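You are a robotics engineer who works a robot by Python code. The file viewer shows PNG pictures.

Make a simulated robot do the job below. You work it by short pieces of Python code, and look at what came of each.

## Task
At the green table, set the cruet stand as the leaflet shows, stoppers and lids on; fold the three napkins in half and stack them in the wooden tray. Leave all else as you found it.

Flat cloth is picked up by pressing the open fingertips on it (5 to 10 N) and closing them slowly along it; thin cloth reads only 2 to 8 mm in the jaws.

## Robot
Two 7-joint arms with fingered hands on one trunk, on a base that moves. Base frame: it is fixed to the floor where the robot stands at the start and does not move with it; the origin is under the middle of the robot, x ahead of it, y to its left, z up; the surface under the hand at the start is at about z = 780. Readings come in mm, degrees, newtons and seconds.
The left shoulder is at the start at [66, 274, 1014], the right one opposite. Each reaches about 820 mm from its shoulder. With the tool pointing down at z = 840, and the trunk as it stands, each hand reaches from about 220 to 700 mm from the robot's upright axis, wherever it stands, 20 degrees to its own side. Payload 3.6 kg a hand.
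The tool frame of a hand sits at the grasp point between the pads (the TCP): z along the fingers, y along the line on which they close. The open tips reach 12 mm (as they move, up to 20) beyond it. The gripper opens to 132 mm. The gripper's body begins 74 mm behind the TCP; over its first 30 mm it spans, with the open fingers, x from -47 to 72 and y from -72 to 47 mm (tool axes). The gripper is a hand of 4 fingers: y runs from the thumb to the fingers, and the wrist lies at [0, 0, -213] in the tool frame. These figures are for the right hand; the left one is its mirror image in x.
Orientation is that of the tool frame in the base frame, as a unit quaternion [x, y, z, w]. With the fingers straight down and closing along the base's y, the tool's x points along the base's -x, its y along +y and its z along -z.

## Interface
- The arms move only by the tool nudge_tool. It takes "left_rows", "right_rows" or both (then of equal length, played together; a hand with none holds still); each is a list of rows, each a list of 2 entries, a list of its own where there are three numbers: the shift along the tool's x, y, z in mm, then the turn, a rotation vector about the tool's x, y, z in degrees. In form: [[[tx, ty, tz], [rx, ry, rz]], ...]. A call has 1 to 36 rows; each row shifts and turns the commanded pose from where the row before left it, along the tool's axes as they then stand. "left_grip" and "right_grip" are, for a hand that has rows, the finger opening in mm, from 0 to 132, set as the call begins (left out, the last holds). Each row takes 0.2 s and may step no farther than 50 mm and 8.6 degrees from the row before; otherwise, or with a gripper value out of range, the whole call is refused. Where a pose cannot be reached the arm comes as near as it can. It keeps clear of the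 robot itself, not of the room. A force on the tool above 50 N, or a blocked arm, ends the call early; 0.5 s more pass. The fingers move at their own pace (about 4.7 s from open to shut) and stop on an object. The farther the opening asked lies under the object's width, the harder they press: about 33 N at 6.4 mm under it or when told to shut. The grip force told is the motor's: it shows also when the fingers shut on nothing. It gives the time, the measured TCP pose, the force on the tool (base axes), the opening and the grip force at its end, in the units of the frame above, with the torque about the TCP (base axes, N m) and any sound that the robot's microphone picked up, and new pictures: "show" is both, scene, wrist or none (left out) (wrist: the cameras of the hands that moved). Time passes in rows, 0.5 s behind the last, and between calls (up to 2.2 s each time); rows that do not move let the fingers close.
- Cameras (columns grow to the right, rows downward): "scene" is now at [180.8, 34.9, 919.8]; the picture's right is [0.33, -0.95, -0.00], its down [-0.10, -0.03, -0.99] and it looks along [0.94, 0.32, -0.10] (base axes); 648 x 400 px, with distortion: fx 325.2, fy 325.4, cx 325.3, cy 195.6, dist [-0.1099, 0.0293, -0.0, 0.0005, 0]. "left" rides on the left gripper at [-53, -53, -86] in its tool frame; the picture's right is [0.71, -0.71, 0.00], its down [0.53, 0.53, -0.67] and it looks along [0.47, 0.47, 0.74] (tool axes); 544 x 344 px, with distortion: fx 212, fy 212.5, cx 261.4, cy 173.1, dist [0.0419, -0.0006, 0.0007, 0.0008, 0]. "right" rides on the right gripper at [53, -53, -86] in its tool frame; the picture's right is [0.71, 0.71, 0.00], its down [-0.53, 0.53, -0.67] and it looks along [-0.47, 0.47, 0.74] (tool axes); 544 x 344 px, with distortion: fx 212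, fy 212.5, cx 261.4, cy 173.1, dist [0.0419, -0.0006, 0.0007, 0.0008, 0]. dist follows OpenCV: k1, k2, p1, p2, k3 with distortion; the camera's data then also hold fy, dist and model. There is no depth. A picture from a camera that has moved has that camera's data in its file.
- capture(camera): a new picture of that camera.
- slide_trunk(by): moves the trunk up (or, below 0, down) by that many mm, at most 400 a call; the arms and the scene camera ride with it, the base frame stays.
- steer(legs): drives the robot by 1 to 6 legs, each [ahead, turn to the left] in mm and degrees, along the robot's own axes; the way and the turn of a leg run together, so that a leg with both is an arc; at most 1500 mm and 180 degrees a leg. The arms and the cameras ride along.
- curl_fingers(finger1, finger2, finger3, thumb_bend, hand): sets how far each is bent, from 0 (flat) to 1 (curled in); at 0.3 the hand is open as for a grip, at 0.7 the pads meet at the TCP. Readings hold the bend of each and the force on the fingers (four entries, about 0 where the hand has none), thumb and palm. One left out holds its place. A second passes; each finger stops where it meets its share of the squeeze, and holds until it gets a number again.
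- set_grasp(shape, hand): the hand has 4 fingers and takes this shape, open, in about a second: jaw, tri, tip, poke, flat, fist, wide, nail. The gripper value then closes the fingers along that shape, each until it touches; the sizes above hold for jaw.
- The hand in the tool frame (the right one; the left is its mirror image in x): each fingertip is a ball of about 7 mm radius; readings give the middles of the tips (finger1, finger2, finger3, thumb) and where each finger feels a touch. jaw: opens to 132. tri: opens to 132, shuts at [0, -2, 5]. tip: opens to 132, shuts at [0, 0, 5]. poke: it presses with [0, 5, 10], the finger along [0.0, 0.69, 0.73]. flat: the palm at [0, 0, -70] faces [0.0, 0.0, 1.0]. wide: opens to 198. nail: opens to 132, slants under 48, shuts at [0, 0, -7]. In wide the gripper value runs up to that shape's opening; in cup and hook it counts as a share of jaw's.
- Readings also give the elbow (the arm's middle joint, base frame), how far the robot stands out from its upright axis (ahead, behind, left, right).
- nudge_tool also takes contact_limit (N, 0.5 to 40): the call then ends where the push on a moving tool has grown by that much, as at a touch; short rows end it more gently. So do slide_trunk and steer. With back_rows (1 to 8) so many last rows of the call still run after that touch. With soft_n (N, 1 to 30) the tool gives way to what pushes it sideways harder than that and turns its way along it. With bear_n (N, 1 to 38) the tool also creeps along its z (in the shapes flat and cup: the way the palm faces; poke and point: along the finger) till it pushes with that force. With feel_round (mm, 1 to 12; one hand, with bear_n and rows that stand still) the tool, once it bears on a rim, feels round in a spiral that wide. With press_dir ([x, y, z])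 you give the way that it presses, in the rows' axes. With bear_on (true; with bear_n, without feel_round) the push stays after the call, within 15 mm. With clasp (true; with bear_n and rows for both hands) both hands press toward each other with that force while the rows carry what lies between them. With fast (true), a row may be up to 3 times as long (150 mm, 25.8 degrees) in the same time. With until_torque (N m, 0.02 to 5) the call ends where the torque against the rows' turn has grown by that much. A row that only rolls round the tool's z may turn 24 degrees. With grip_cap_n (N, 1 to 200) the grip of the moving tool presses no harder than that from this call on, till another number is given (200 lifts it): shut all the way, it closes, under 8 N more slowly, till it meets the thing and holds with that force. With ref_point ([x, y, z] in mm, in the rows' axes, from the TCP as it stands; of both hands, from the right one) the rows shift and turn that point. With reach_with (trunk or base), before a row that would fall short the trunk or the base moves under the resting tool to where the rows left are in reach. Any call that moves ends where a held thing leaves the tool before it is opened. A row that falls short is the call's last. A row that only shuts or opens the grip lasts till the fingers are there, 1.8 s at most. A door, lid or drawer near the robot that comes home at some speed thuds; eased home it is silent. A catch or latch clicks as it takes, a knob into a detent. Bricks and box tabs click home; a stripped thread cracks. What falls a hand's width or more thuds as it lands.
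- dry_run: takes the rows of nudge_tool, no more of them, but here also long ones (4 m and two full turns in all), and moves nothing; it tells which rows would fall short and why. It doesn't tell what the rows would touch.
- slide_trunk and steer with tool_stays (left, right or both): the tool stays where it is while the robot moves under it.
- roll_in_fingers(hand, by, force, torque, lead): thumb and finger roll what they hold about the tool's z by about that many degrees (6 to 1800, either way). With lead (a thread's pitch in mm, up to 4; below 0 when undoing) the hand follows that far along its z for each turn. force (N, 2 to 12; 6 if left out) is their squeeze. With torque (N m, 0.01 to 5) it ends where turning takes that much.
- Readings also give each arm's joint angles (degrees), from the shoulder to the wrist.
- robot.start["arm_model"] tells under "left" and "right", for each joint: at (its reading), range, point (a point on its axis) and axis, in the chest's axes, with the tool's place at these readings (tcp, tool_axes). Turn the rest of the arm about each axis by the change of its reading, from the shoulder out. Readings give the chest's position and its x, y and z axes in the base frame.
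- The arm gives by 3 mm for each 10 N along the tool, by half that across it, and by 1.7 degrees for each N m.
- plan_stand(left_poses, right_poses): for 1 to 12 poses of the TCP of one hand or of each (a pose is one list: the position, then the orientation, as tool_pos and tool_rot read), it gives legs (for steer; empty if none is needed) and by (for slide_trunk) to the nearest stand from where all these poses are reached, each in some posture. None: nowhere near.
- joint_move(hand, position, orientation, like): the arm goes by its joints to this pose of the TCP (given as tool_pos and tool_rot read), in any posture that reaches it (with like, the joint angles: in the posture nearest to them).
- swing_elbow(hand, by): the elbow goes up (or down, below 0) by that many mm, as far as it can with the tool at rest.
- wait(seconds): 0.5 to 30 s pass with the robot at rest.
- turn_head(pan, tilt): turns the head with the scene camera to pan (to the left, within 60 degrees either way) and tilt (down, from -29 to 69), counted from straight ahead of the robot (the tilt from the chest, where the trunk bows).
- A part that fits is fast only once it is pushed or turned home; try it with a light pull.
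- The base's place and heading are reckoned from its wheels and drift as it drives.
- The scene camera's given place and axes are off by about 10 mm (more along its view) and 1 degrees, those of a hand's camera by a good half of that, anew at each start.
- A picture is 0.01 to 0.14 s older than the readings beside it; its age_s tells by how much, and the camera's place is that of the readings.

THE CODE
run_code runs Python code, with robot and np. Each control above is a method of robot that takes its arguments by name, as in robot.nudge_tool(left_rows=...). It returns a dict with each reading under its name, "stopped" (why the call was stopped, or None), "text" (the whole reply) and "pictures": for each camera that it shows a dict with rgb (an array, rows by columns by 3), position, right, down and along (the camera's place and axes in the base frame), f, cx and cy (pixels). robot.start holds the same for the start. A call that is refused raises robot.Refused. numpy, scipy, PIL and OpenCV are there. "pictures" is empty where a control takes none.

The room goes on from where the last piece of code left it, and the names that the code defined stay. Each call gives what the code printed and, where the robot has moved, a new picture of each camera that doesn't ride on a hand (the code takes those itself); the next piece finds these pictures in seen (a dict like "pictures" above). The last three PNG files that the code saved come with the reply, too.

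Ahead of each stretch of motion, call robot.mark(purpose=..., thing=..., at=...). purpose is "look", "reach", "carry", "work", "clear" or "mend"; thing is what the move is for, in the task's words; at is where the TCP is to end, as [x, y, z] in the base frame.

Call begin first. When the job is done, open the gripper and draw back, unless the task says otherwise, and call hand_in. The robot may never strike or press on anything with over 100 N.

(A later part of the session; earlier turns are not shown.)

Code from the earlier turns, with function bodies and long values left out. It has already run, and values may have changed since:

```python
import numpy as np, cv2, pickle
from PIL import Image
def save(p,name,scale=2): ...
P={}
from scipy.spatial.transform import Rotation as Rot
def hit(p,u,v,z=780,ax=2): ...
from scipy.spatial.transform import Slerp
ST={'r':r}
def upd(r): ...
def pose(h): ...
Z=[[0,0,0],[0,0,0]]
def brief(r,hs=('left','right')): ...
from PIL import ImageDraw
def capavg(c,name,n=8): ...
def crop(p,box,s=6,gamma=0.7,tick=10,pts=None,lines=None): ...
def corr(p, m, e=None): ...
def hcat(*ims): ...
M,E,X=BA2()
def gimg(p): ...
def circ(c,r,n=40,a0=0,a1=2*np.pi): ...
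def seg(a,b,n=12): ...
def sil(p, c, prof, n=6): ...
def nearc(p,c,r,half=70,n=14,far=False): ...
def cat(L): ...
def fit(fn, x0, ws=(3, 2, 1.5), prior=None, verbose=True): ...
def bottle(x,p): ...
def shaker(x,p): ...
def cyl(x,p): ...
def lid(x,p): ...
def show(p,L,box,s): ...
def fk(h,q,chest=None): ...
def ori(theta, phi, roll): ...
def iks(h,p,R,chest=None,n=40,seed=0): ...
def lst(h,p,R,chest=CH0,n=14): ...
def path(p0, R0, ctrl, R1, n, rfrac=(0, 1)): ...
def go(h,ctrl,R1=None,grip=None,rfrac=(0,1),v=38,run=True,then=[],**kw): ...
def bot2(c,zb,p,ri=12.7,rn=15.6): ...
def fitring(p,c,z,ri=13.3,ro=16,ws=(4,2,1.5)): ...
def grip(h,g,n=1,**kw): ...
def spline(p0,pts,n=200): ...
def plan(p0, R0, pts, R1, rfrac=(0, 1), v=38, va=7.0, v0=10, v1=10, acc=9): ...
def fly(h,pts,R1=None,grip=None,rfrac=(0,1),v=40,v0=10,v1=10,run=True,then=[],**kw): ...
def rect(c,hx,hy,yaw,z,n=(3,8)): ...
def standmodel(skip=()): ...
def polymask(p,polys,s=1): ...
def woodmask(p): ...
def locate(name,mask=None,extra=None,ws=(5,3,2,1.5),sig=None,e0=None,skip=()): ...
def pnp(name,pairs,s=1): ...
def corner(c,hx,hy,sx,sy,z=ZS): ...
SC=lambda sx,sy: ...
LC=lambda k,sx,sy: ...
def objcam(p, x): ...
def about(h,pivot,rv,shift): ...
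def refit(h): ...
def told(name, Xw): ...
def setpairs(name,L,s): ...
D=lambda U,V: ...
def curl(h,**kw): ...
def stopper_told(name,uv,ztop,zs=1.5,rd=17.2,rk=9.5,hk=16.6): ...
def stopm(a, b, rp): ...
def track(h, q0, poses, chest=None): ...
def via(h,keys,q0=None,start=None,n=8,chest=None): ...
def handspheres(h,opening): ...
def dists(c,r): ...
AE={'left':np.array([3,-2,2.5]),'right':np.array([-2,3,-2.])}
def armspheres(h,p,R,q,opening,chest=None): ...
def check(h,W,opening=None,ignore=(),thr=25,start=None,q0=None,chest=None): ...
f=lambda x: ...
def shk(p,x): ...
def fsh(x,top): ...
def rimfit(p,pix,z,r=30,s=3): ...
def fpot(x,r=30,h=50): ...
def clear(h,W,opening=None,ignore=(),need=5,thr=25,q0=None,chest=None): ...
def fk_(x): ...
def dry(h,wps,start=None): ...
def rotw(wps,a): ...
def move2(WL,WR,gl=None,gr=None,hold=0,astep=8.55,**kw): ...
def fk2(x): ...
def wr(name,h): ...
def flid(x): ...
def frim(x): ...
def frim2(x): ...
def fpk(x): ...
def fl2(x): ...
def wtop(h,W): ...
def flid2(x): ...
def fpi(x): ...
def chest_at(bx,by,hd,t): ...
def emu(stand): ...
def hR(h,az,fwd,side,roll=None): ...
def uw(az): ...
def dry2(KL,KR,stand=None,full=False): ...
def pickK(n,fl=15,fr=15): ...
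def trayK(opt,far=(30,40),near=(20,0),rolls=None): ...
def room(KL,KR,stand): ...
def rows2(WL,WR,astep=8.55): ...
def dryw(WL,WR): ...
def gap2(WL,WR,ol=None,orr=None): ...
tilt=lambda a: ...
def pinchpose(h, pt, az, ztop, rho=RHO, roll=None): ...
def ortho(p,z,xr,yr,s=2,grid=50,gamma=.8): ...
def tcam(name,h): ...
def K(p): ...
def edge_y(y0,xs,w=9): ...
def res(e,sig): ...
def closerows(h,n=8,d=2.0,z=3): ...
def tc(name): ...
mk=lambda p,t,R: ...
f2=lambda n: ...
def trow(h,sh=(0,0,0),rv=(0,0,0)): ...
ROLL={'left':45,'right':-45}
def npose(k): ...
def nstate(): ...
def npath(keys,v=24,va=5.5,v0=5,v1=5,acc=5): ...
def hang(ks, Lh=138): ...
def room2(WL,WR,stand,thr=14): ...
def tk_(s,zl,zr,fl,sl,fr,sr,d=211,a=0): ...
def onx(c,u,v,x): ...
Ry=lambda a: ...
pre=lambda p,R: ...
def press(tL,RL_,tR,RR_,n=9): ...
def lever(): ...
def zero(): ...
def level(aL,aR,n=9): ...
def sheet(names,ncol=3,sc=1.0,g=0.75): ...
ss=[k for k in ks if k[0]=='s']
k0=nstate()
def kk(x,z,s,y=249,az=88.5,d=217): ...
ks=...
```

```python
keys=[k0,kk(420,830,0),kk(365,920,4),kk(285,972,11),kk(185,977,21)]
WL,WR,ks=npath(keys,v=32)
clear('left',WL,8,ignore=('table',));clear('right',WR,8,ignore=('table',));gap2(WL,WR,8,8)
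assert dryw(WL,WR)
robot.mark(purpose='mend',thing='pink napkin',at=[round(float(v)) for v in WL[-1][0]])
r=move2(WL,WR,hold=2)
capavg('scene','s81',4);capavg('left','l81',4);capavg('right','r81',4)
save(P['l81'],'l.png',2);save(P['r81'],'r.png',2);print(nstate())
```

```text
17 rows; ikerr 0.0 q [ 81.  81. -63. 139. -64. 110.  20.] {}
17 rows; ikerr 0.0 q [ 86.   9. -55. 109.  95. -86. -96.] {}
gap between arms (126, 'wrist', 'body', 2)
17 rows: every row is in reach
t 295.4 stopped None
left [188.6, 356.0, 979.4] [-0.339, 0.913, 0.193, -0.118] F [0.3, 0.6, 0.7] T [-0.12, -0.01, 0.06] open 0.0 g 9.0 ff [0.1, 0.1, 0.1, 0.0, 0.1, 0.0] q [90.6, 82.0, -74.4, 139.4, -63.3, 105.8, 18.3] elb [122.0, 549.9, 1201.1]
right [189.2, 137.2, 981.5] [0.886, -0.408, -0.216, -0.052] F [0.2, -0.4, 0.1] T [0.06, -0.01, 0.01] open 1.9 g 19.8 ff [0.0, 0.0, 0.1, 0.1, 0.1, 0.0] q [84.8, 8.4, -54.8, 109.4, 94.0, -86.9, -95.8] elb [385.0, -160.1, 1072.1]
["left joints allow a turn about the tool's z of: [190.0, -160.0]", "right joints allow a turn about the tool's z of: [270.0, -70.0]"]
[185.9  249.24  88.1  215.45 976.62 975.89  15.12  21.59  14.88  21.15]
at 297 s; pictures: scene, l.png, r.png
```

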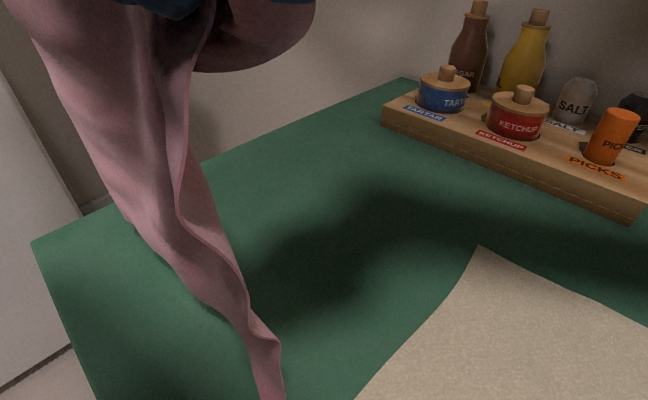

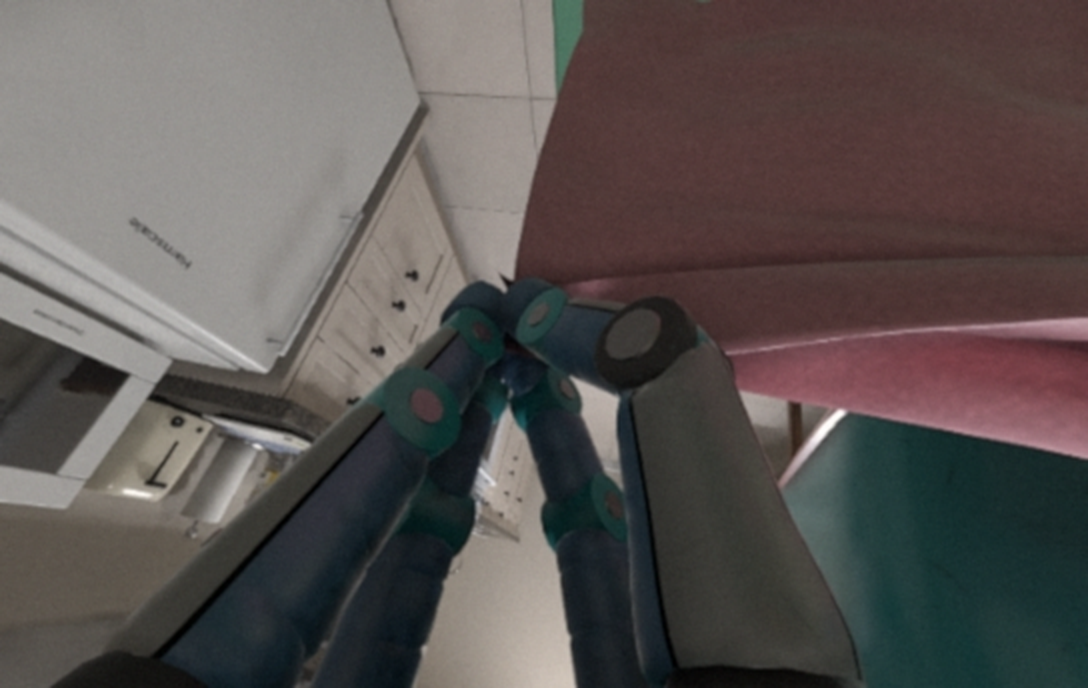

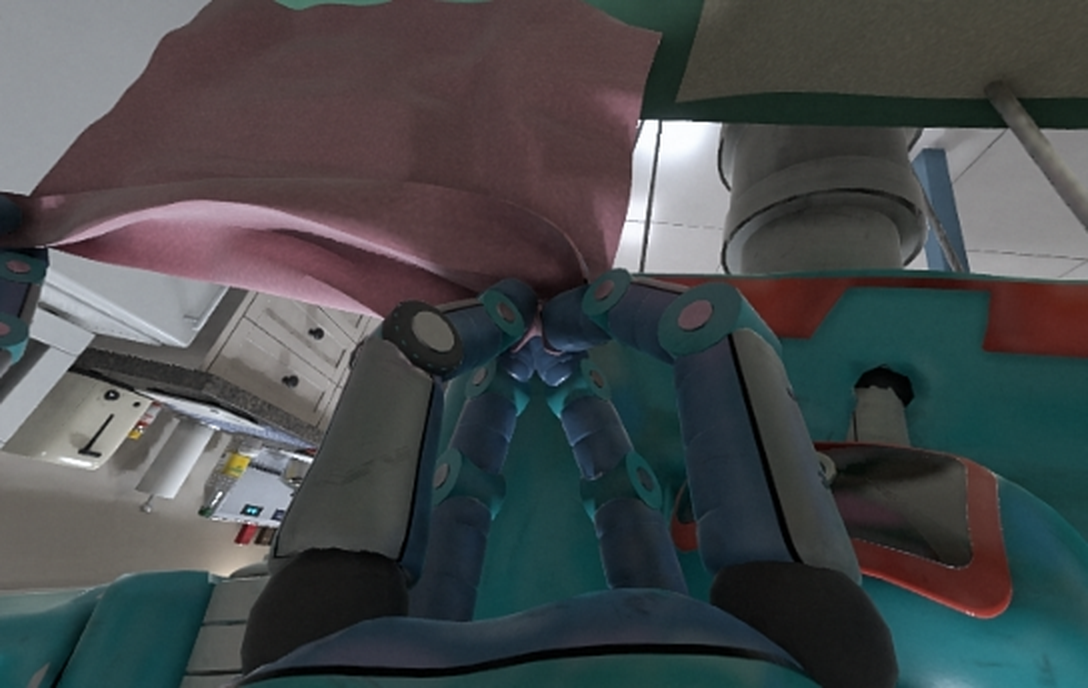

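```python
crop(P['s81'],(0,0,420,400),3,gamma=0.6,tick=20).save('a.png')
cs=corr(P['s81'],M['scene'],E['s53']);print(cs['position'])
for uv in[(115,205),(135,232),(180,280),(220,315),(245,345)]:print(uv,hit(cs,*uv,781).round(0),onx(cs,*uv,186))
cr=tc('r81');print([onx(cr,u/2,v/2,186) for u,v in[(660,33),(600,8),(310,8),(215,0),(160,40)]])
```

```text
[153.86  77.85 975.77]
(115, 205) [188. 379. 781.] [186. 362. 792.]
(135, 232) [187. 327. 781.] [186. 321. 786.]
(180, 280) [190. 252. 781.] [186. 234. 801.]
(220, 315) [194. 206. 781.] [186. 180. 821.]
(245, 345) [193. 177. 781.] [186. 159. 816.]
[array([186., 126., 840.]), array([186., 153., 822.]), array([186., 298., 823.]), array([186., 358., 818.]), array([186., 366., 855.])]
at 297 s; pictures: a.png
```

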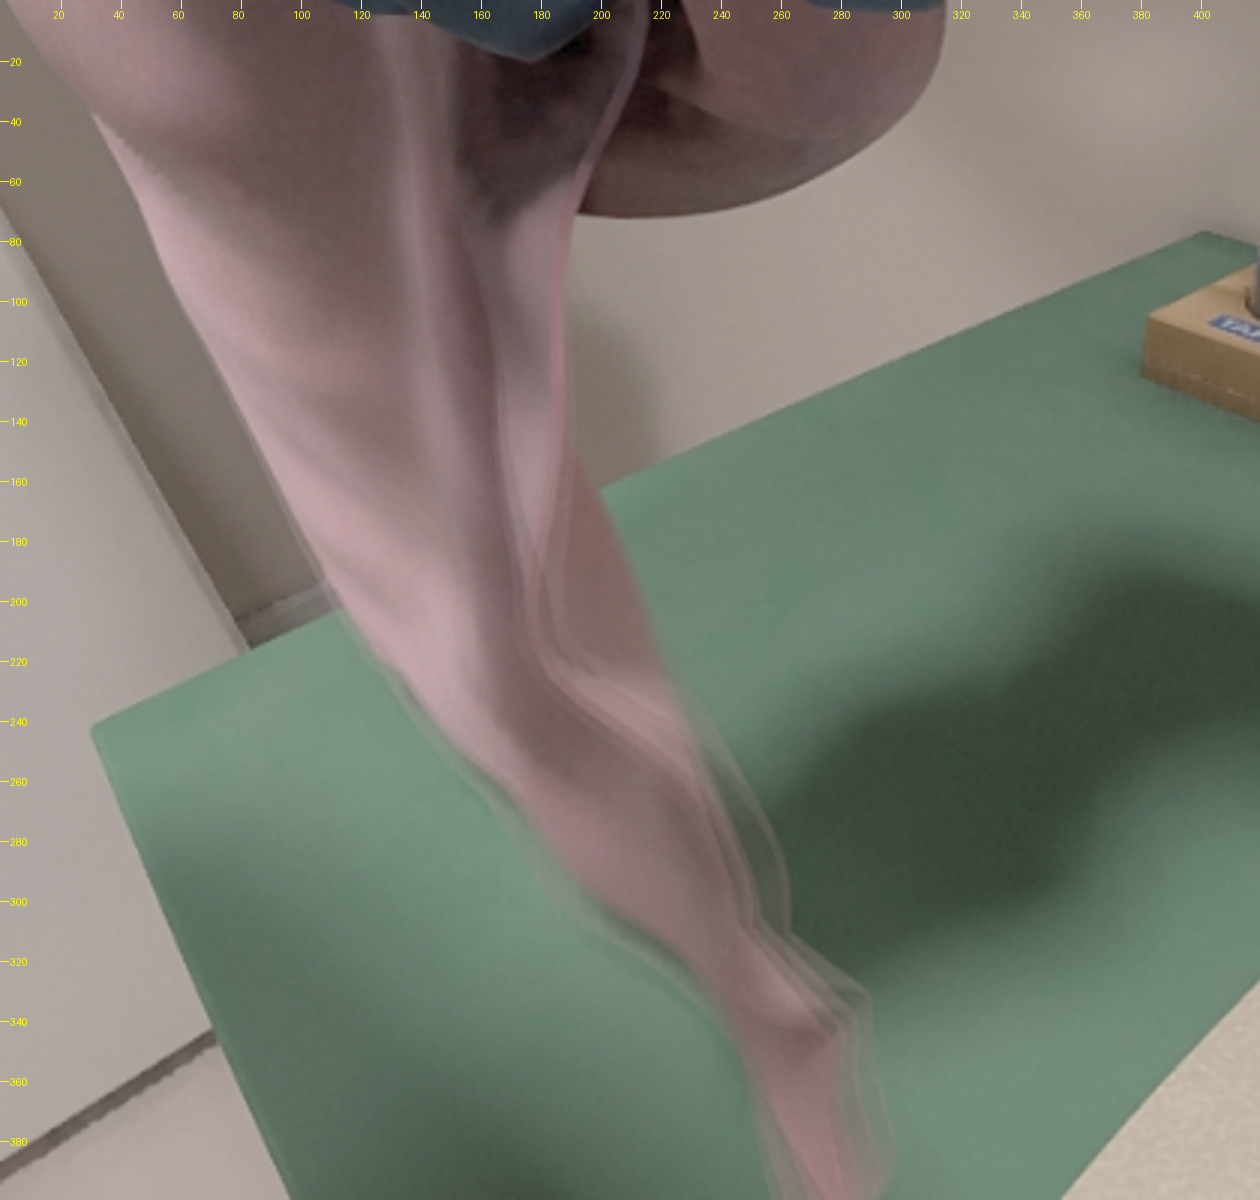

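```python
capavg('scene','s82',3);capavg('left','l82',3);capavg('right','r82',3)
crop(P['s82'],(0,0,420,400),3,gamma=0.6,tick=20).save('a.png')
crop(P['r82'],(0,0,400,180),4,gamma=0.6,tick=20).save('b.png')
crop(P['l82'],(200,0,544,200),4,gamma=0.6,tick=20).save('c.png')
print(P['s82'].get('age_s'),P['s82'].keys())
```

```text
0.048 dict_keys(['position', 'right', 'down', 'along', 'f', 'cx', 'cy', 'fy', 'dist', 'model', 'age_s', 'rgb', 'cam', 'state'])
at 297 s; pictures: a.png, b.png, c.png
```

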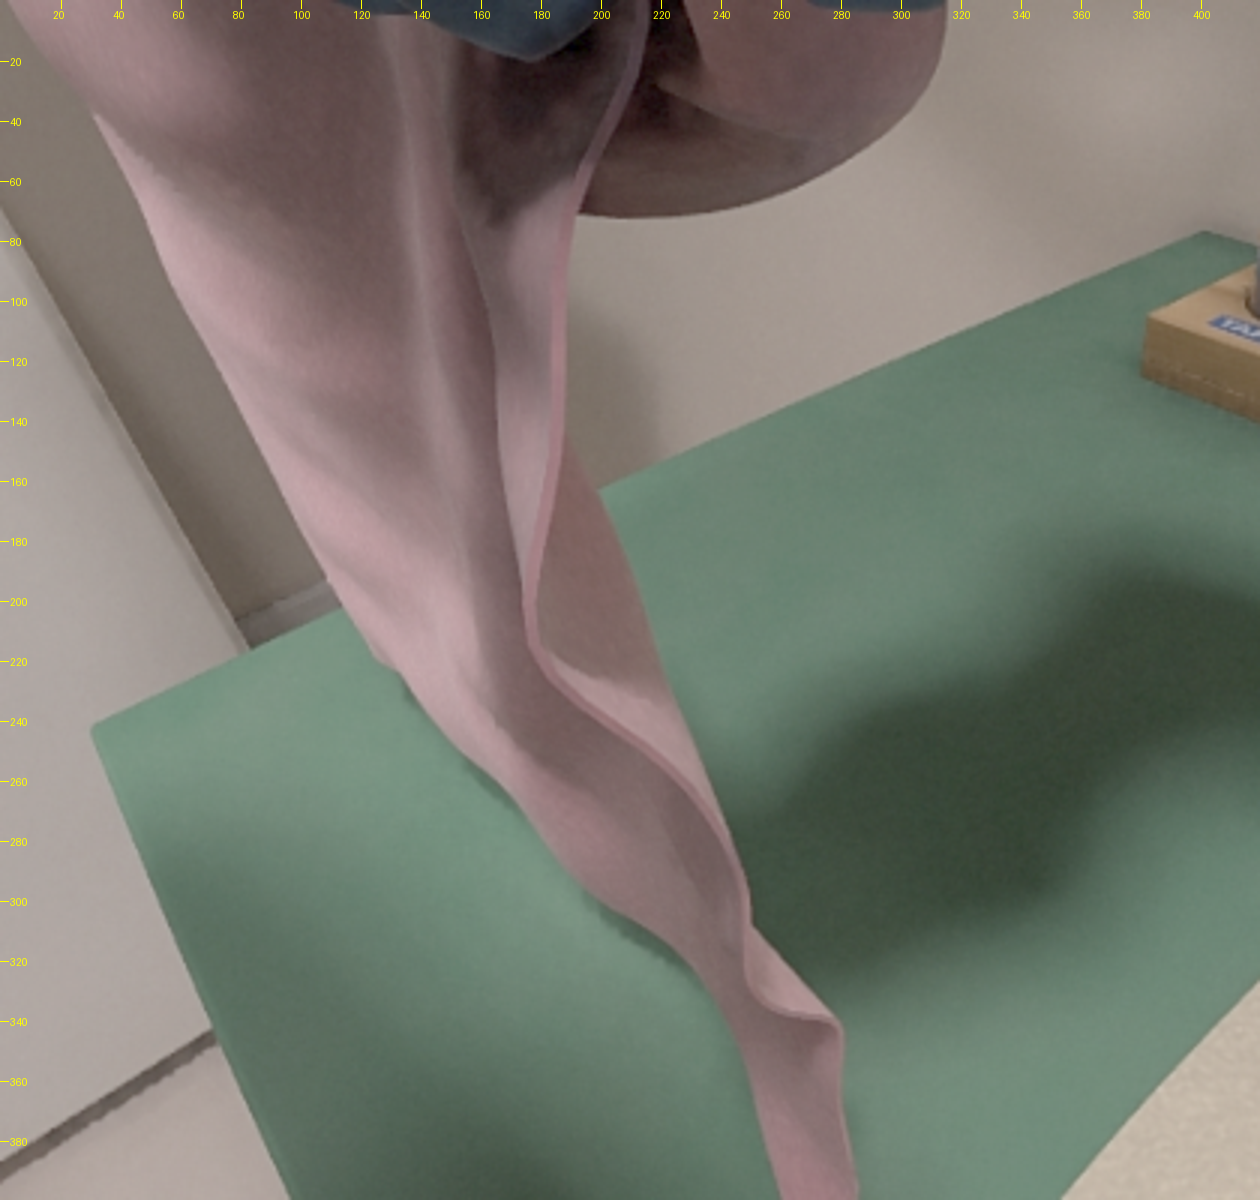

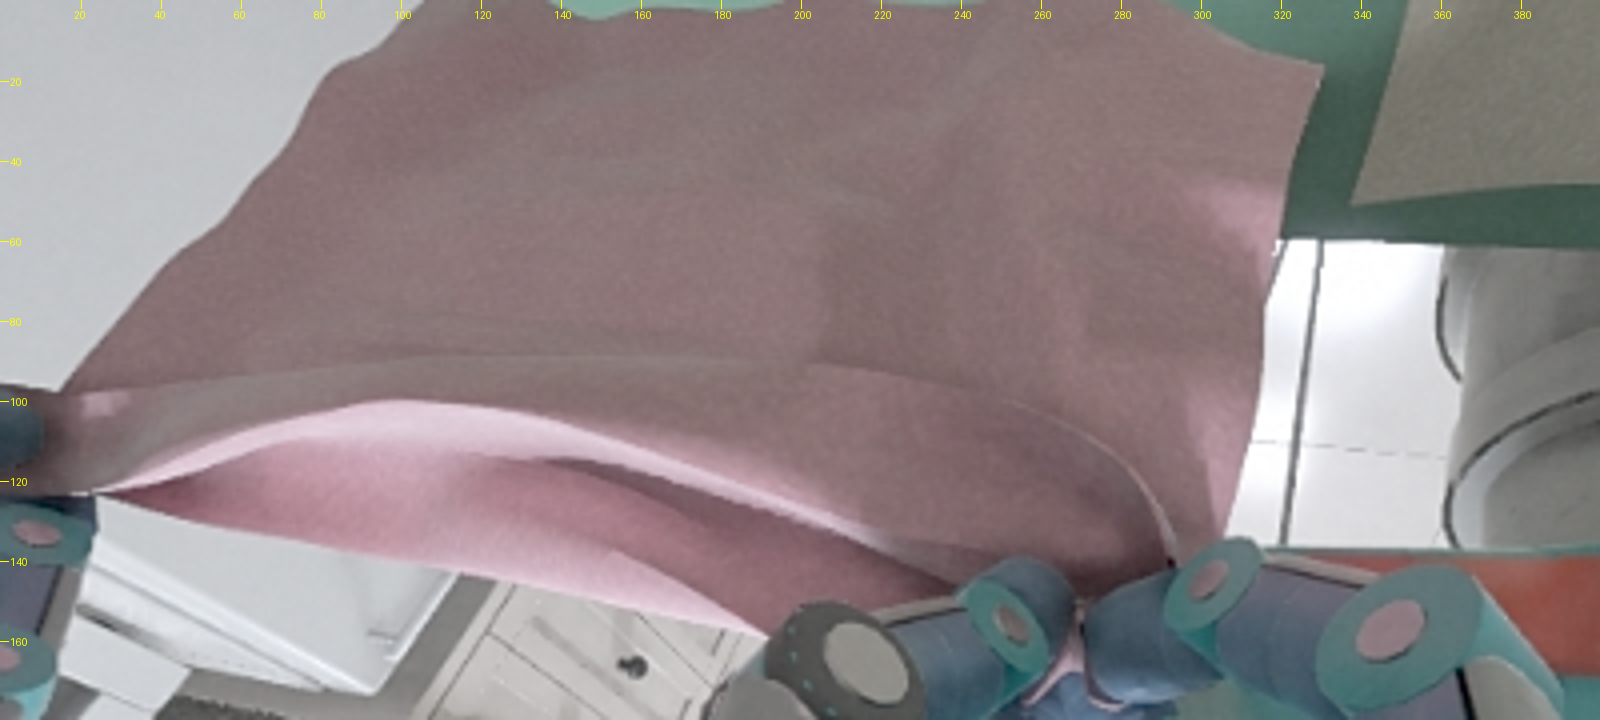

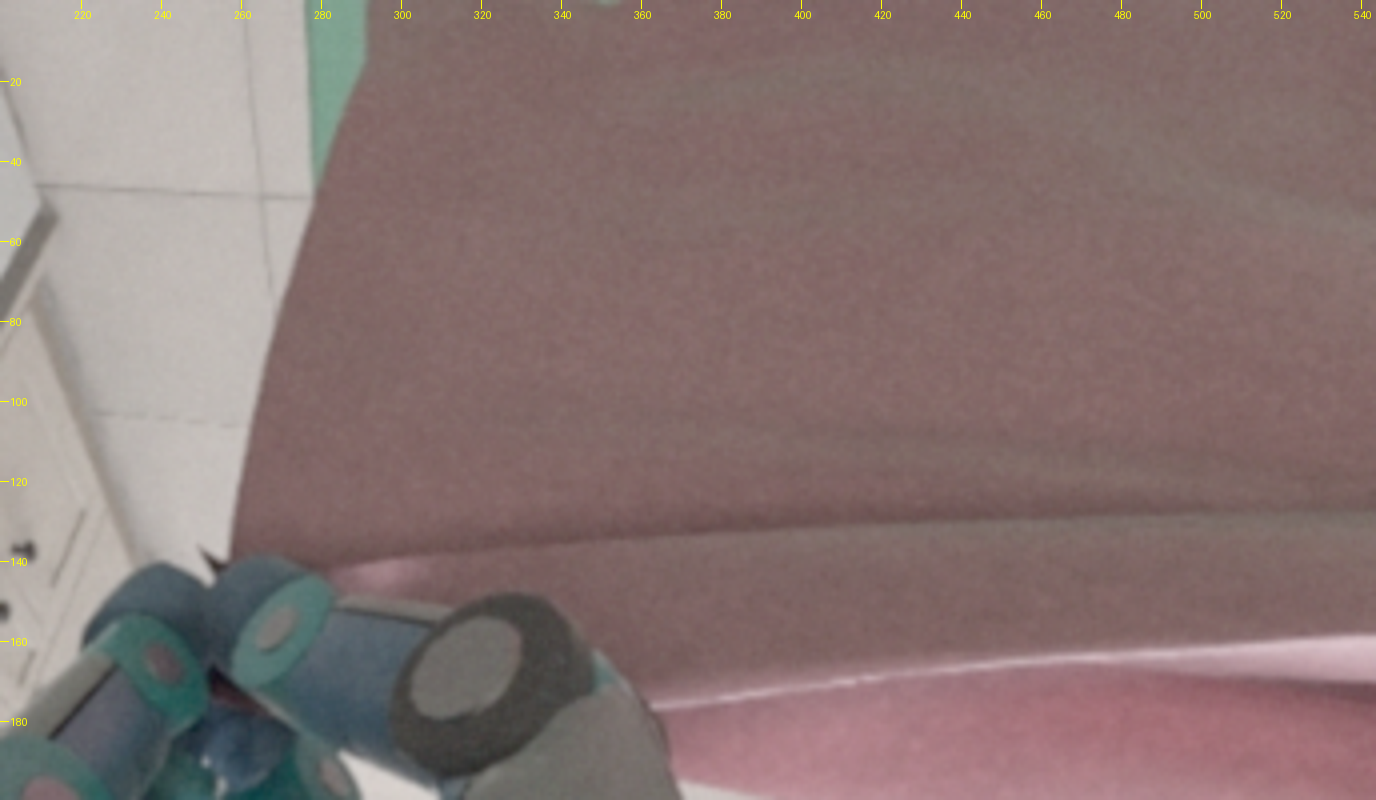

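```python
k0=nstate()
keys=[k0,kk(205,962,20),kk(262,931,16),kk(312,900,12),kk(376,842,5),kk(408,806,1),kk(422,796,0)]
WL,WR,ks=npath(keys,v=20,v0=6,v1=5)
clear('left',WL,8,ignore=('table',));clear('right',WR,8,ignore=('table',));gap2(WL,WR,8,8)
assert dryw(WL,WR)
robot.mark(purpose='mend',thing='pink napkin',at=[round(float(v)) for v in WL[-1][0]])
r=move2(WL,WR,hold=1)
capavg('scene','s83',4)
save(P['s83'],'s.png',2);print(nstate())
cs=corr(P['s83'],M['scene'],E['s53']);ortho(cs,781,(200,520),(60,420),s=3).save('o.png')
```

```text
18 rows; ikerr 0.0 q [  76.   56.  -85.  100. -105.   84.    6.] {}
18 rows; ikerr 0.0 q [  75.   14.  -70.   81.   72.  -74. -135.] {}
gap between arms (126, 'wrist', 'wrist', 0)
18 rows: every row is in reach
t 300.8 stopped None
left [421.3, 357.3, 799.1] [-0.369, 0.921, 0.118, 0.051] F [0.7, 1.1, 0.0] T [-0.17, 0.11, 0.04] open 0.0 g 9.3 ff [0.1, 0.0, 0.1, 0.0, 0.0, 0.0] q [77.6, 56.5, -85.6, 100.4, -103.7, 83.4, 6.4] elb [224.1, 495.0, 1098.1]
right [424.0, 136.4, 805.1] [0.91, -0.393, -0.048, -0.12] F [0.2, 0.0, -0.4] T [0.01, 0.04, 0.03] open 1.9 g 19.5 ff [0.0, 0.0, 0.1, 0.0, 0.0, 0.0] q [75.8, 14.5, -69.7, 81.5, 72.3, -75.6, -134.5] elb [388.0, -206.1, 1019.0]
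["left joints allow a turn about the tool's z of: [180.0, -170.0]", "right joints allow a turn about the tool's z of: [280.0, -40.0]"]
[422.1  249.39  88.66 217.47 795.83 799.03  14.76  -0.05  14.86  -0.06]
at 301 s; pictures: scene, s.png, o.png
```

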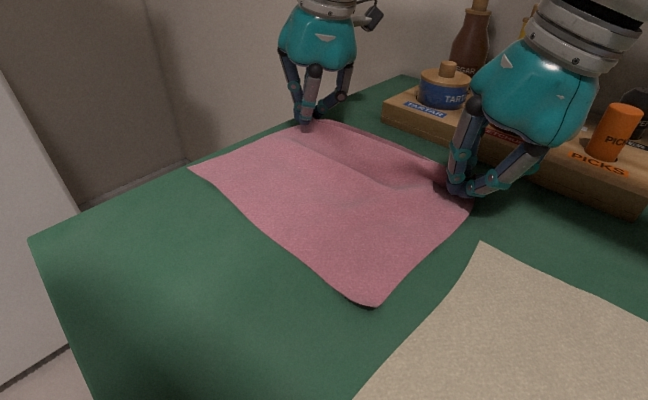

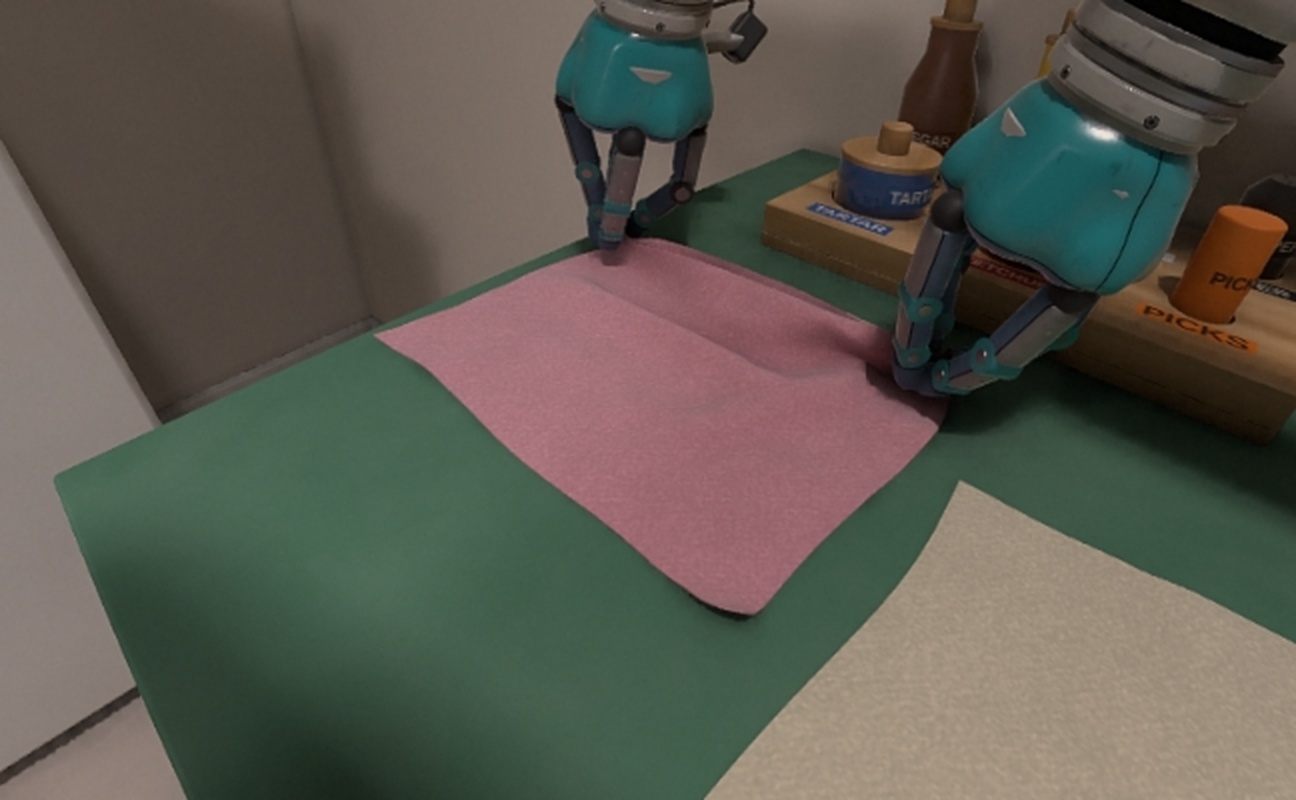

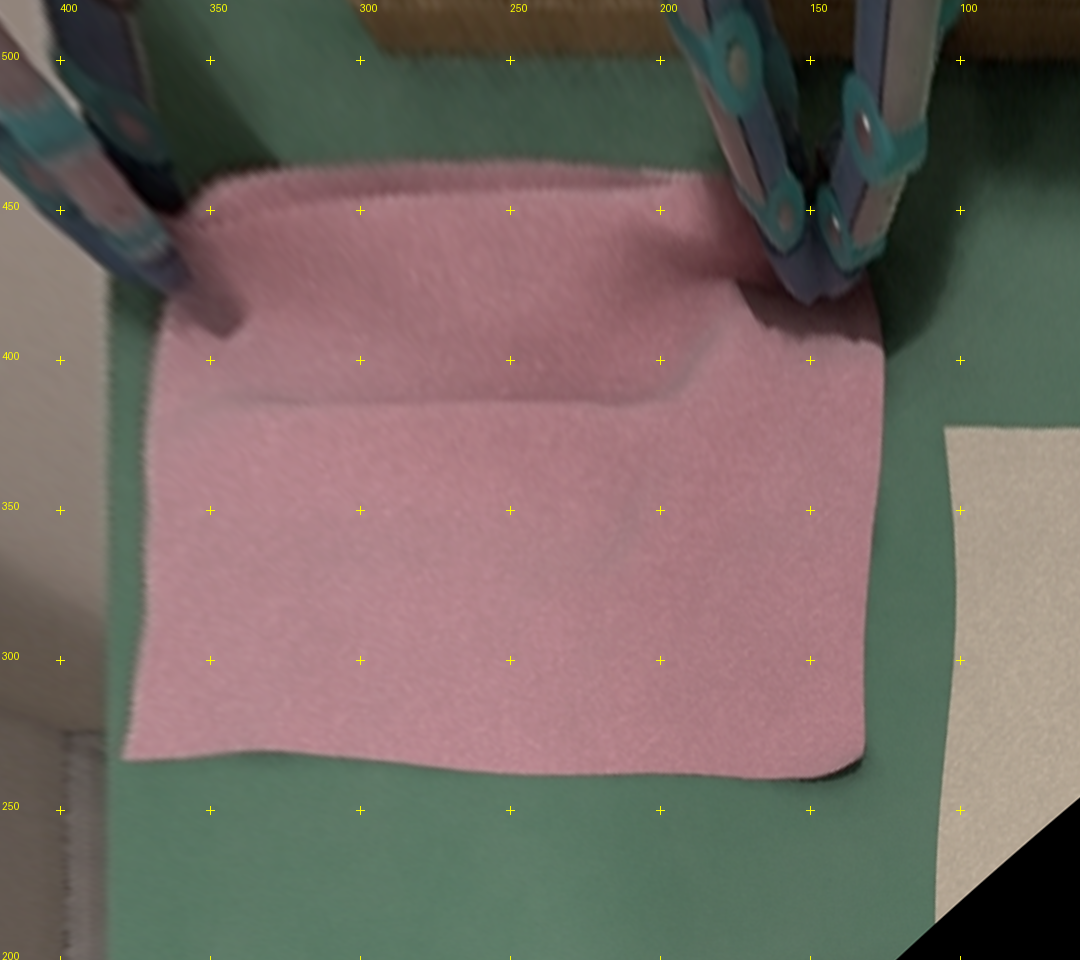

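```python
def spreadrows(h,tot,dx,n):
    R=pose(h)[1];c=np.array(closerows(h,1,-1,0)[0][0]);ex=R.inv().apply([1,0,0]);rows=[];W=[];p=pose(h)[0].copy();a=b=0
    for i in range(n):
        da=min(2.0,tot-a);db=min(2.2,dx-b);a+=da;b+=db;v=c*da+ex*db
        rows.append([[round(float(x),3) for x in v],[0,0,0]]);p=p+R.apply(v);W.append((p.copy(),R))
    return rows,W
rl,Wl=spreadrows('left',35,37,20);rr,Wr=spreadrows('right',29,30,20)
dz=np.array([0,0,-5])
clear('left',[(Wl[-1][0]+dz,Wl[-1][1])],100,ignore=('table',),need=4);clear('right',[(Wr[-1][0]+dz,Wr[-1][1])],82,ignore=('table',),need=4)
print(Wl[-1][0],Wr[-1][0])
```

```text
1 rows; ikerr 0.0 q [  78.   55.  -85.   89. -102.   82.   -4.] {}
1 rows; ikerr 0.0 q [  79.    8.  -68.   66.   75.  -74. -143.] {'stand': (5.2, 'finger', 0)}
[459.21 391.15 808.02] [454.76 164.42 812.53]
at 301 s; pictures: none, as the robot has not moved
```

```python
F0=zero();AZ=88.5
robot.mark(purpose='mend',thing='pink napkin',at=[459,391,803])
r=upd(robot.nudge_tool(left_rows=[Z]*4,right_rows=[Z]*4,bear_n=4));brief(r)
rl,Wl=spreadrows('left',35,37,19);rr,Wr=spreadrows('right',28,29,19)
r=upd(robot.nudge_tool(left_rows=rl,right_rows=rr,left_grip=100,right_grip=80,bear_n=4));brief(r);lever()
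capavg('scene','s84',4);capavg('left','l84',4);capavg('right','r84',4)
hcat(Image.fromarray(P['l84']['rgb']).resize((952,602),Image.LANCZOS),Image.fromarray(P['r84']['rgb']).resize((952,602),Image.LANCZOS)).save('h.png')
save(P['s84'],'s.png',2)
cs=corr(P['s84'],M['scene'],E['s53']);ortho(cs,781,(230,540),(60,420),s=3).save('o.png')
def tips(h):
    p,R=pose(h);return (p+AE[h]+R.apply(ST['r'][h+'_fingertips'])).round(1)
print(tips('left'),tips('right'))
```

```text
t 302.1 stopped None
left [421.2, 358.4, 794.2] [-0.369, 0.921, 0.118, 0.051] F [0.2, 0.1, 3.5] T [-0.18, 0.09, 0.03] open 0.0 g 17.0 ff [0.0, 0.0, 0.1, 0.0, 0.1, 0.0] q [77.1, 56.4, -85.8, 100.1, -104.2, 82.8, 6.3] elb [223.2, 495.8, 1095.0]
right [424.2, 137.6, 799.8] [0.91, -0.393, -0.047, -0.122] F [1.5, -0.3, 2.7] T [-0.01, 0.05, 0.02] open 2.1 g 19.8 ff [0.0, 0.0, 0.0, 0.0, 0.0, 0.0] q [75.4, 14.1, -70.0, 80.9, 71.9, -75.0, -134.7] elb [387.2, -204.0, 1016.0]
["left joints allow a turn about the tool's z of: [180.0, -170.0]", "right joints allow a turn about the tool's z of: [280.0, -40.0]"]
t 306.4 stopped None
left [458.4, 392.3, 799.6] [-0.369, 0.921, 0.117, 0.047] F [-0.4, -0.3, 3.4] T [-0.24, 0.29, 0.02] open 100.5 g 0.1 ff [0.1, 0.1, 3.2, 0.0, 0.0, 0.0] q [77.5, 55.3, -84.8, 88.7, -102.0, 81.7, -4.3] elb [228.0, 491.0, 1096.0]
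right [454.2, 165.2, 805.4] [0.91, -0.393, -0.045, -0.12] F [-0.3, -1.8, 2.9] T [-0.15, -0.04, -0.05] open 80.1 g 0.1 ff [0.1, 0.0, 0.0, 0.0, 0.1, 0.0] q [78.7, 8.2, -68.5, 66.7, 74.3, -74.4, -142.3] elb [378.8, -169.0, 1026.1]
["left joints allow a turn about the tool's z of: [170.0, -180.0]", "right joints allow a turn about the tool's z of: [300.0, -30.0]"]
load off the middle toward the far tip, mm (left,right): [-48.   27.4]
[[502.7 429.7 808.1]
 [422.3 432.4 808.7]
 [420.7 354.2 788.5]
 [501.5 352.5 788. ]] [[480.9 136.8 792.9]
 [416.  138.1 791.6]
 [417.  201.6 810. ]
 [484.2 200.1 809.2]]
at 306 s; pictures: scene, h.png, s.png, o.png
```

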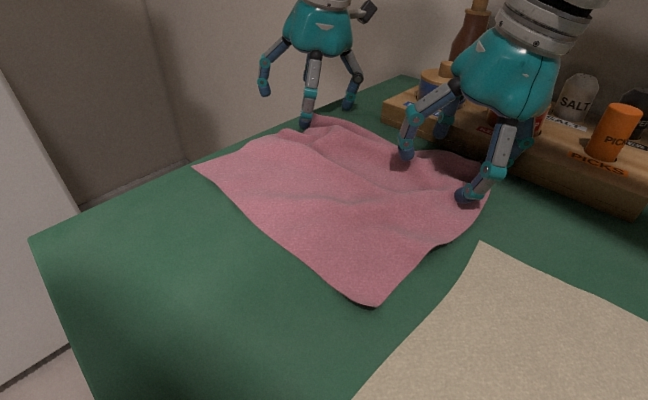

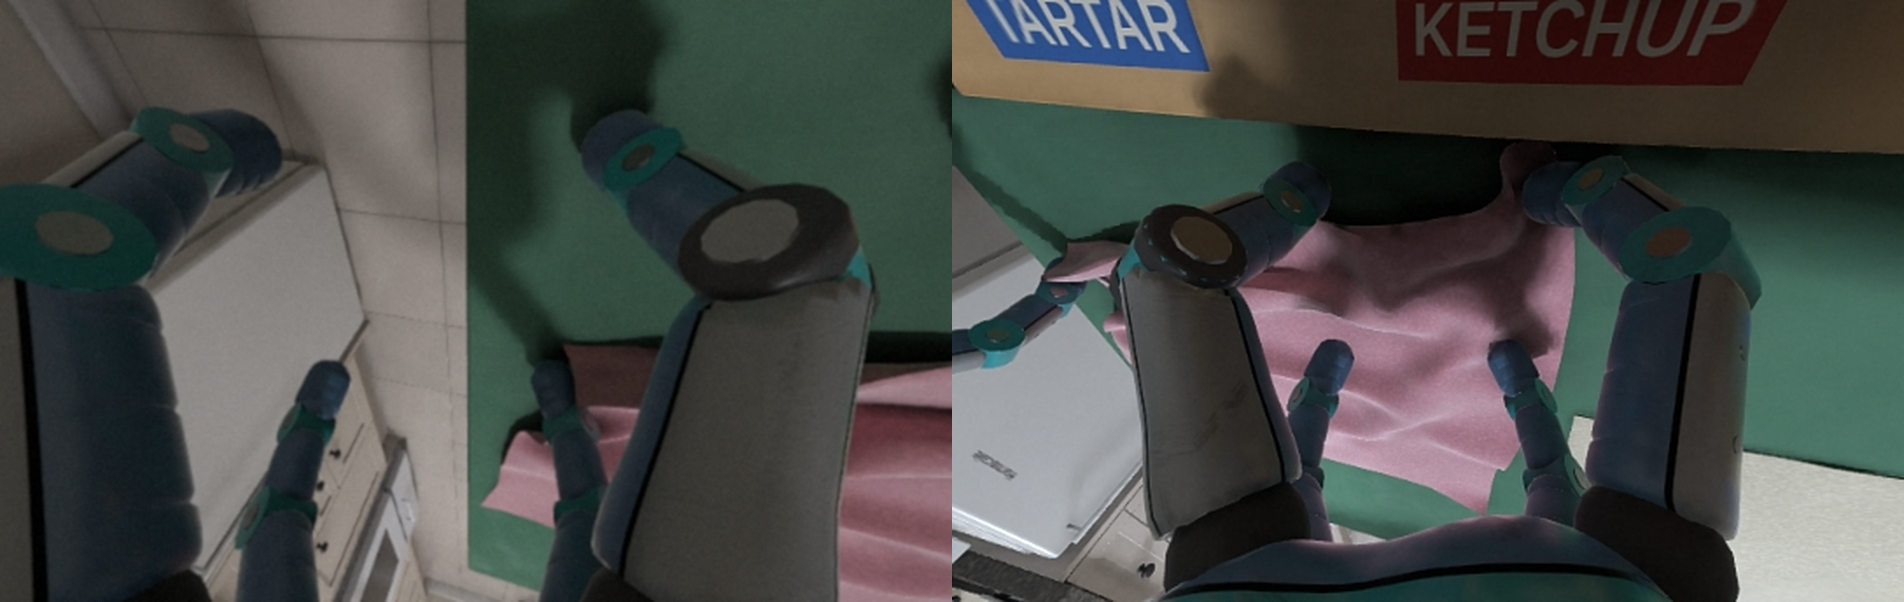

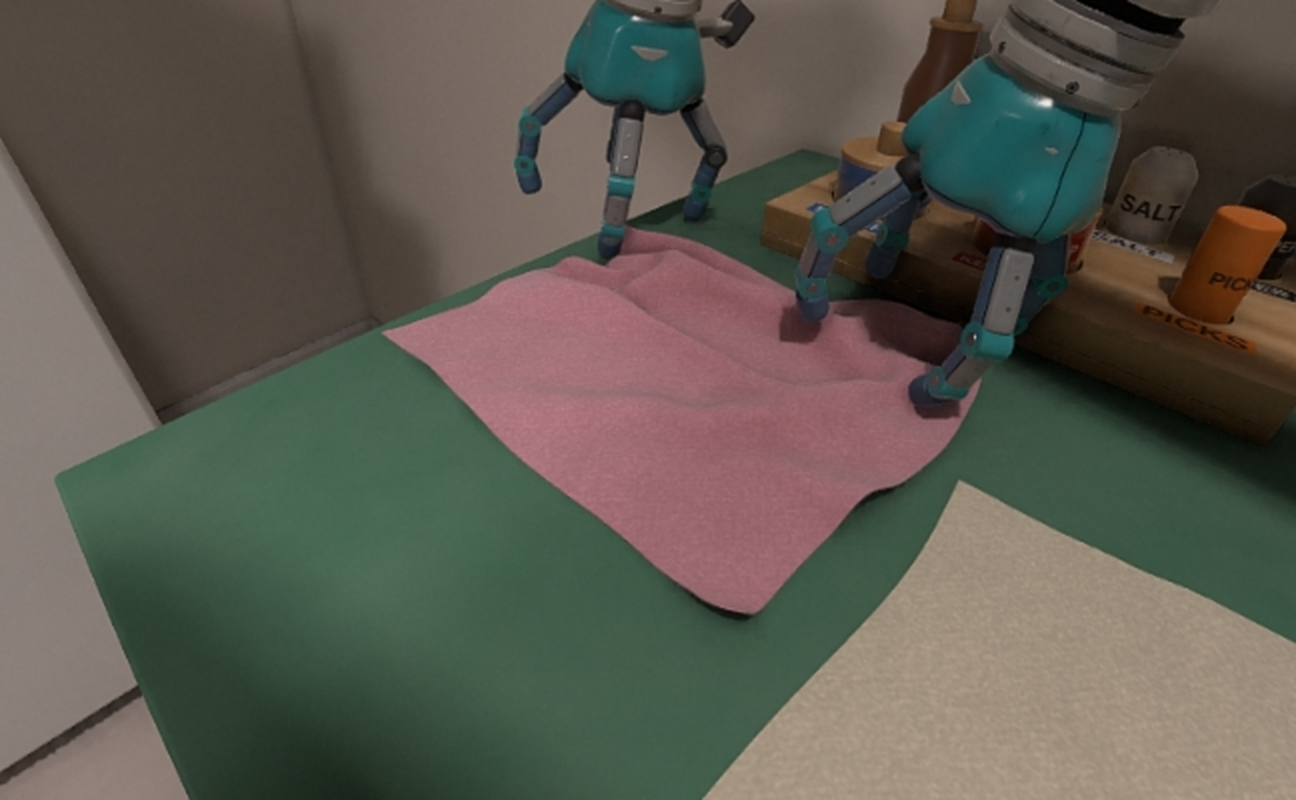

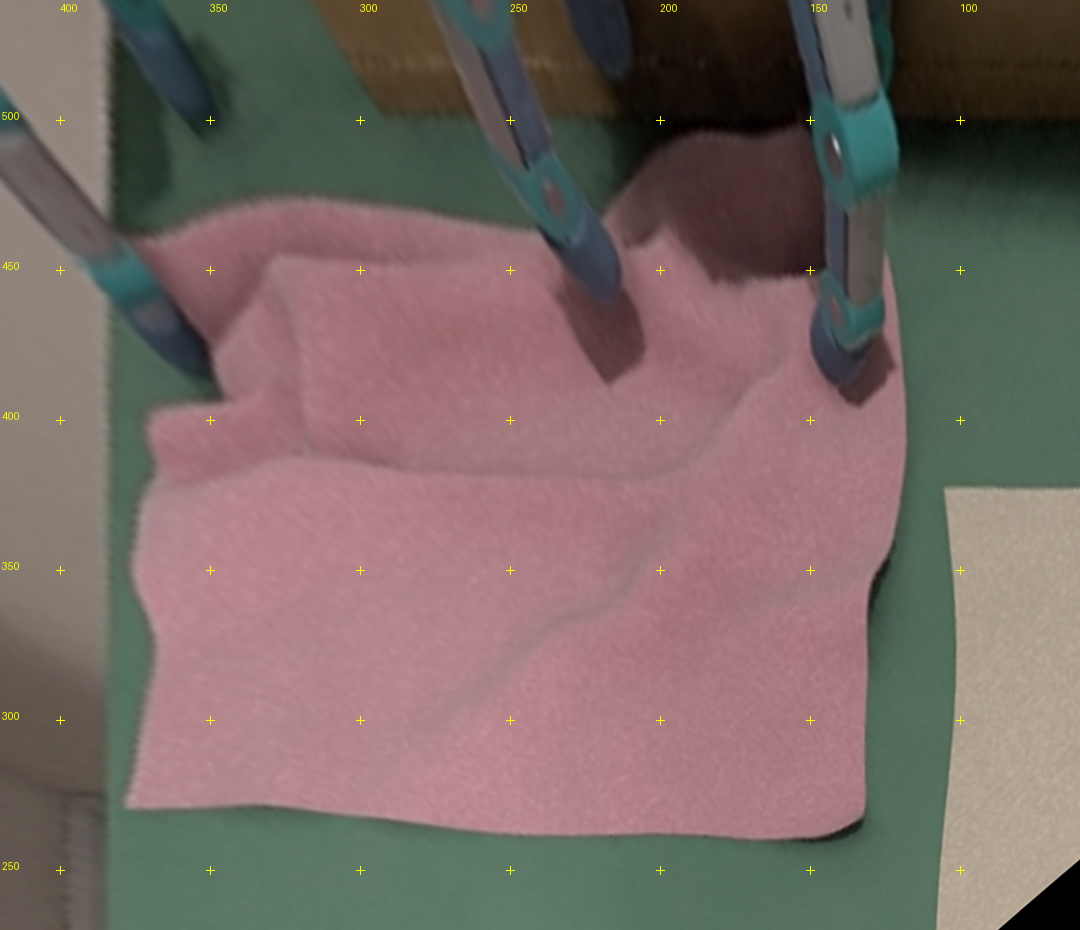

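```python
for n in['l60','l66','l67','l73','l84']:
    s=P[n]['state'];print(s['left_opening'],s['left_fingertips'],s['right_opening'],s['right_fingertips'])
def tipz(o):return np.interp(o,[0,23,56,100,132],[6,9,12.5,11,5])
def tippose(h,pt,az,side,o,fwd=15):
    R=hR(h,az,fwd,side,ROLL[h]);rho=o/2+7;t=np.array([0,-rho,tipz(o)]) if h=='left' else np.array([rho,0,tipz(o)])
    return np.array(pt,float)-R.apply(t)-AE[h],R
aL=tippose('left',(281,354,788.5),88.5,24,40);aR=tippose('right',(273,165,789.5),88.5,24,40)
print(aL[0],aR[0])
def both(ptsL,RL,ptsR,RR,v=32,rfrac=(0.05,0.9),v0=10,v1=6):
    WL=plan(*pose('left'),ptsL,RL,rfrac,v,v0=v0,v1=v1);WR=plan(*pose('right'),ptsR,RR,rfrac,v,v0=v0,v1=v1)
    n=max(len(WL),len(WR))
    def res(h,W):
        if len(W)==n:return W
        W=[pose(h)]+W;t=np.linspace(0,len(W)-1,n+1)[1:];sl=Slerp(np.arange(len(W)),Rot.concatenate([w[1] for w in W]));Q=np.array([w[0] for w in W])
        return [(np.array([np.interp(x,np.arange(len(W)),Q[:,k]) for k in range(3)]),sl(x),50) for x in t]
    return res('left',WL),res('right',WR)
pl,pr=pose('left')[0],pose('right')[0]
WL,WR=both([pl+[-6,0,30],pl+[-60,-5,56],aL[0]+[30,0,45],aL[0]+[0,0,10]],aL[1],[pr+[-8,0,30],pr+[-60,3,54],aR[0]+[30,0,45],aR[0]+[0,0,10]],aR[1],v=26,rfrac=(0.2,0.95))
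dL=[(aL[0]+[-x,0,0],aL[1],50) for x in(30,60,88)];dR=[(aR[0]+[-x,0,0],aR[1],50) for x in(30,60,84)]
clear('left',WL+dL,70,ignore=('table',));clear('right',WR+dR,70,ignore=('table',));gap2(WL+dL,WR+dR,70,70)
dryw(WL+dL,WR+dR)
```

```text
56.4 [[-34.7, 0.0, 6.0], [0.5, 36.0, 6.4], [34.7, 1.0, 5.4], [-0.3, -35.6, 5.5]] 58.0 [[34.7, 0.3, 5.8], [0.2, 35.1, 5.4], [-35.1, 0.4, 4.1], [0.2, -34.9, 5.5]]
55.0 [[-34.7, 0.0, 5.2], [-0.1, 34.6, 5.2], [31.5, -0.5, 3.6], [1.2, -31.3, 4.3]] 56.2 [[34.8, -0.5, 6.4], [0.1, 36.3, 5.2], [-36.5, -0.4, 4.5], [0.2, -35.1, 6.1]]
22.9 [[-10.0, -0.2, 1.8], [-0.6, 11.6, 1.5], [11.9, -0.9, 1.5], [-0.2, -12.4, 2.0]] 25.6 [[18.8, -0.1, 5.6], [-0.3, 18.2, 5.3], [-21.5, -0.2, 6.5], [0.0, -20.3, 5.8]]
99.1 [[-56.6, 0.2, 4.4], [0.1, 57.5, 5.1], [56.0, 0.1, 4.9], [0.0, -56.5, 4.7]] 100.0 [[57.1, 0.0, 5.2], [-0.4, 56.5, 5.1], [-55.9, -0.5, 4.9], [0.1, -56.5, 6.2]]
100.5 [[-56.2, -0.5, 4.8], [0.0, 57.0, 4.9], [57.0, -0.3, 4.8], [-0.2, -57.4, 4.9]] 80.1 [[45.6, 0.2, 5.3], [0.3, 46.7, 6.1], [-47.1, 0.6, 4.4], [0.3, -47.1, 5.7]]
[266.93 370.93 806.81] [266.73 178.43 810.61]
14 rows; ikerr 0.0 q [ 71.  74. -91. 135. -93.  92.  17.] {}
14 rows; ikerr 0.0 q [  68.    1.  -71.   96.   78.  -76. -109.] {'stand': (10.4, 'finger', 0)}
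gap between arms (94, 'finger', 'finger', 13)
14 rows: every row is in reach
at 306 s; pictures: scene
```

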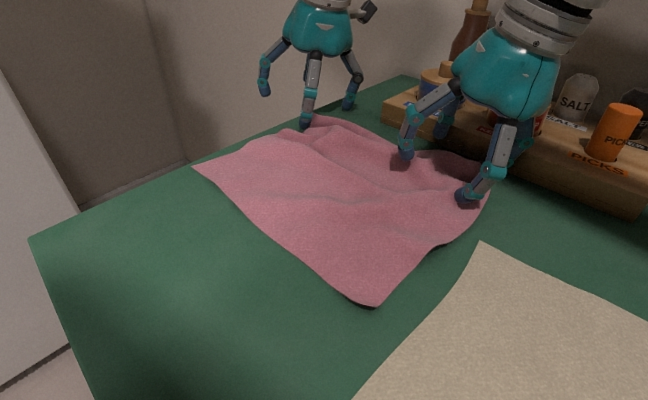

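```python
tipz=lambda o:5.
aL=tippose('left',(281,352,788.5),88.5,24,40);aR=tippose('right',(273,165,789.5),88.5,24,40)
WL,WR=both([pl+[-6,0,30],pl+[-60,-5,56],aL[0]+[30,0,45],aL[0]+[0,0,6]],aL[1],[pr+[-8,0,30],pr+[-60,3,54],aR[0]+[30,0,45],aR[0]+[0,0,6]],aR[1],v=24,rfrac=(0.2,0.95),v1=4)
clear('left',WL,70,ignore=('table',));clear('right',WR,70,ignore=('table',))
robot.mark(purpose='mend',thing='pink napkin',at=[round(float(v)) for v in aL[0]])
r=move2(WL,WR,gl=40,gr=40)
capavg('scene','s85',4);save(P['s85'],'s.png',2)
cs=corr(P['s85'],M['scene'],E['s53']);ortho(cs,781,(200,520),(60,420),s=3).save('o.png')
print(tips('left'),tips('right'))
```

```text
12 rows; ikerr 0.0 q [ 75.  65. -89. 117. -89.  95.   8.] {}
12 rows; ikerr 0.0 q [  70.    4.  -67.   84.   84.  -78. -124.] {'stand': (10.4, 'finger', 0)}
t 309.3 stopped None
left [265.2, 372.5, 804.5] [-0.333, 0.912, 0.2, -0.135] F [0.1, 0.3, 1.0] T [-0.09, -0.04, 0.04] open 39.0 g 0.0 ff [0.0, 0.0, 0.1, 0.0, 0.0, 0.1] q [74.6, 65.6, -88.6, 117.3, -89.4, 94.5, 7.8] elb [183.9, 527.8, 1103.9]
right [264.3, 178.7, 810.9] [0.881, -0.405, -0.241, -0.042] F [0.6, 0.3, -0.1] T [-0.03, 0.07, 0.07] open 39.9 g 0.1 ff [0.1, 0.0, 0.0, 0.0, 0.0, 0.0] q [69.9, 4.3, -66.6, 84.8, 84.4, -77.9, -123.9] elb [359.0, -166.8, 978.0]
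["left joints allow a turn about the tool's z of: [180.0, -160.0]", "right joints allow a turn about the tool's z of: [300.0, -40.0]"]
[[286.4 390.9 800.8]
 [252.5 391.3 815.7]
 [246.5 355.3 806.3]
 [281.8 355.2 791. ]] [[272.9 164.4 794.9]
 [238.5 165.3 810.5]
 [242.1 201.1 820.8]
 [277.6 200.2 804. ]]
at 309 s; pictures: scene, s.png, o.png
```

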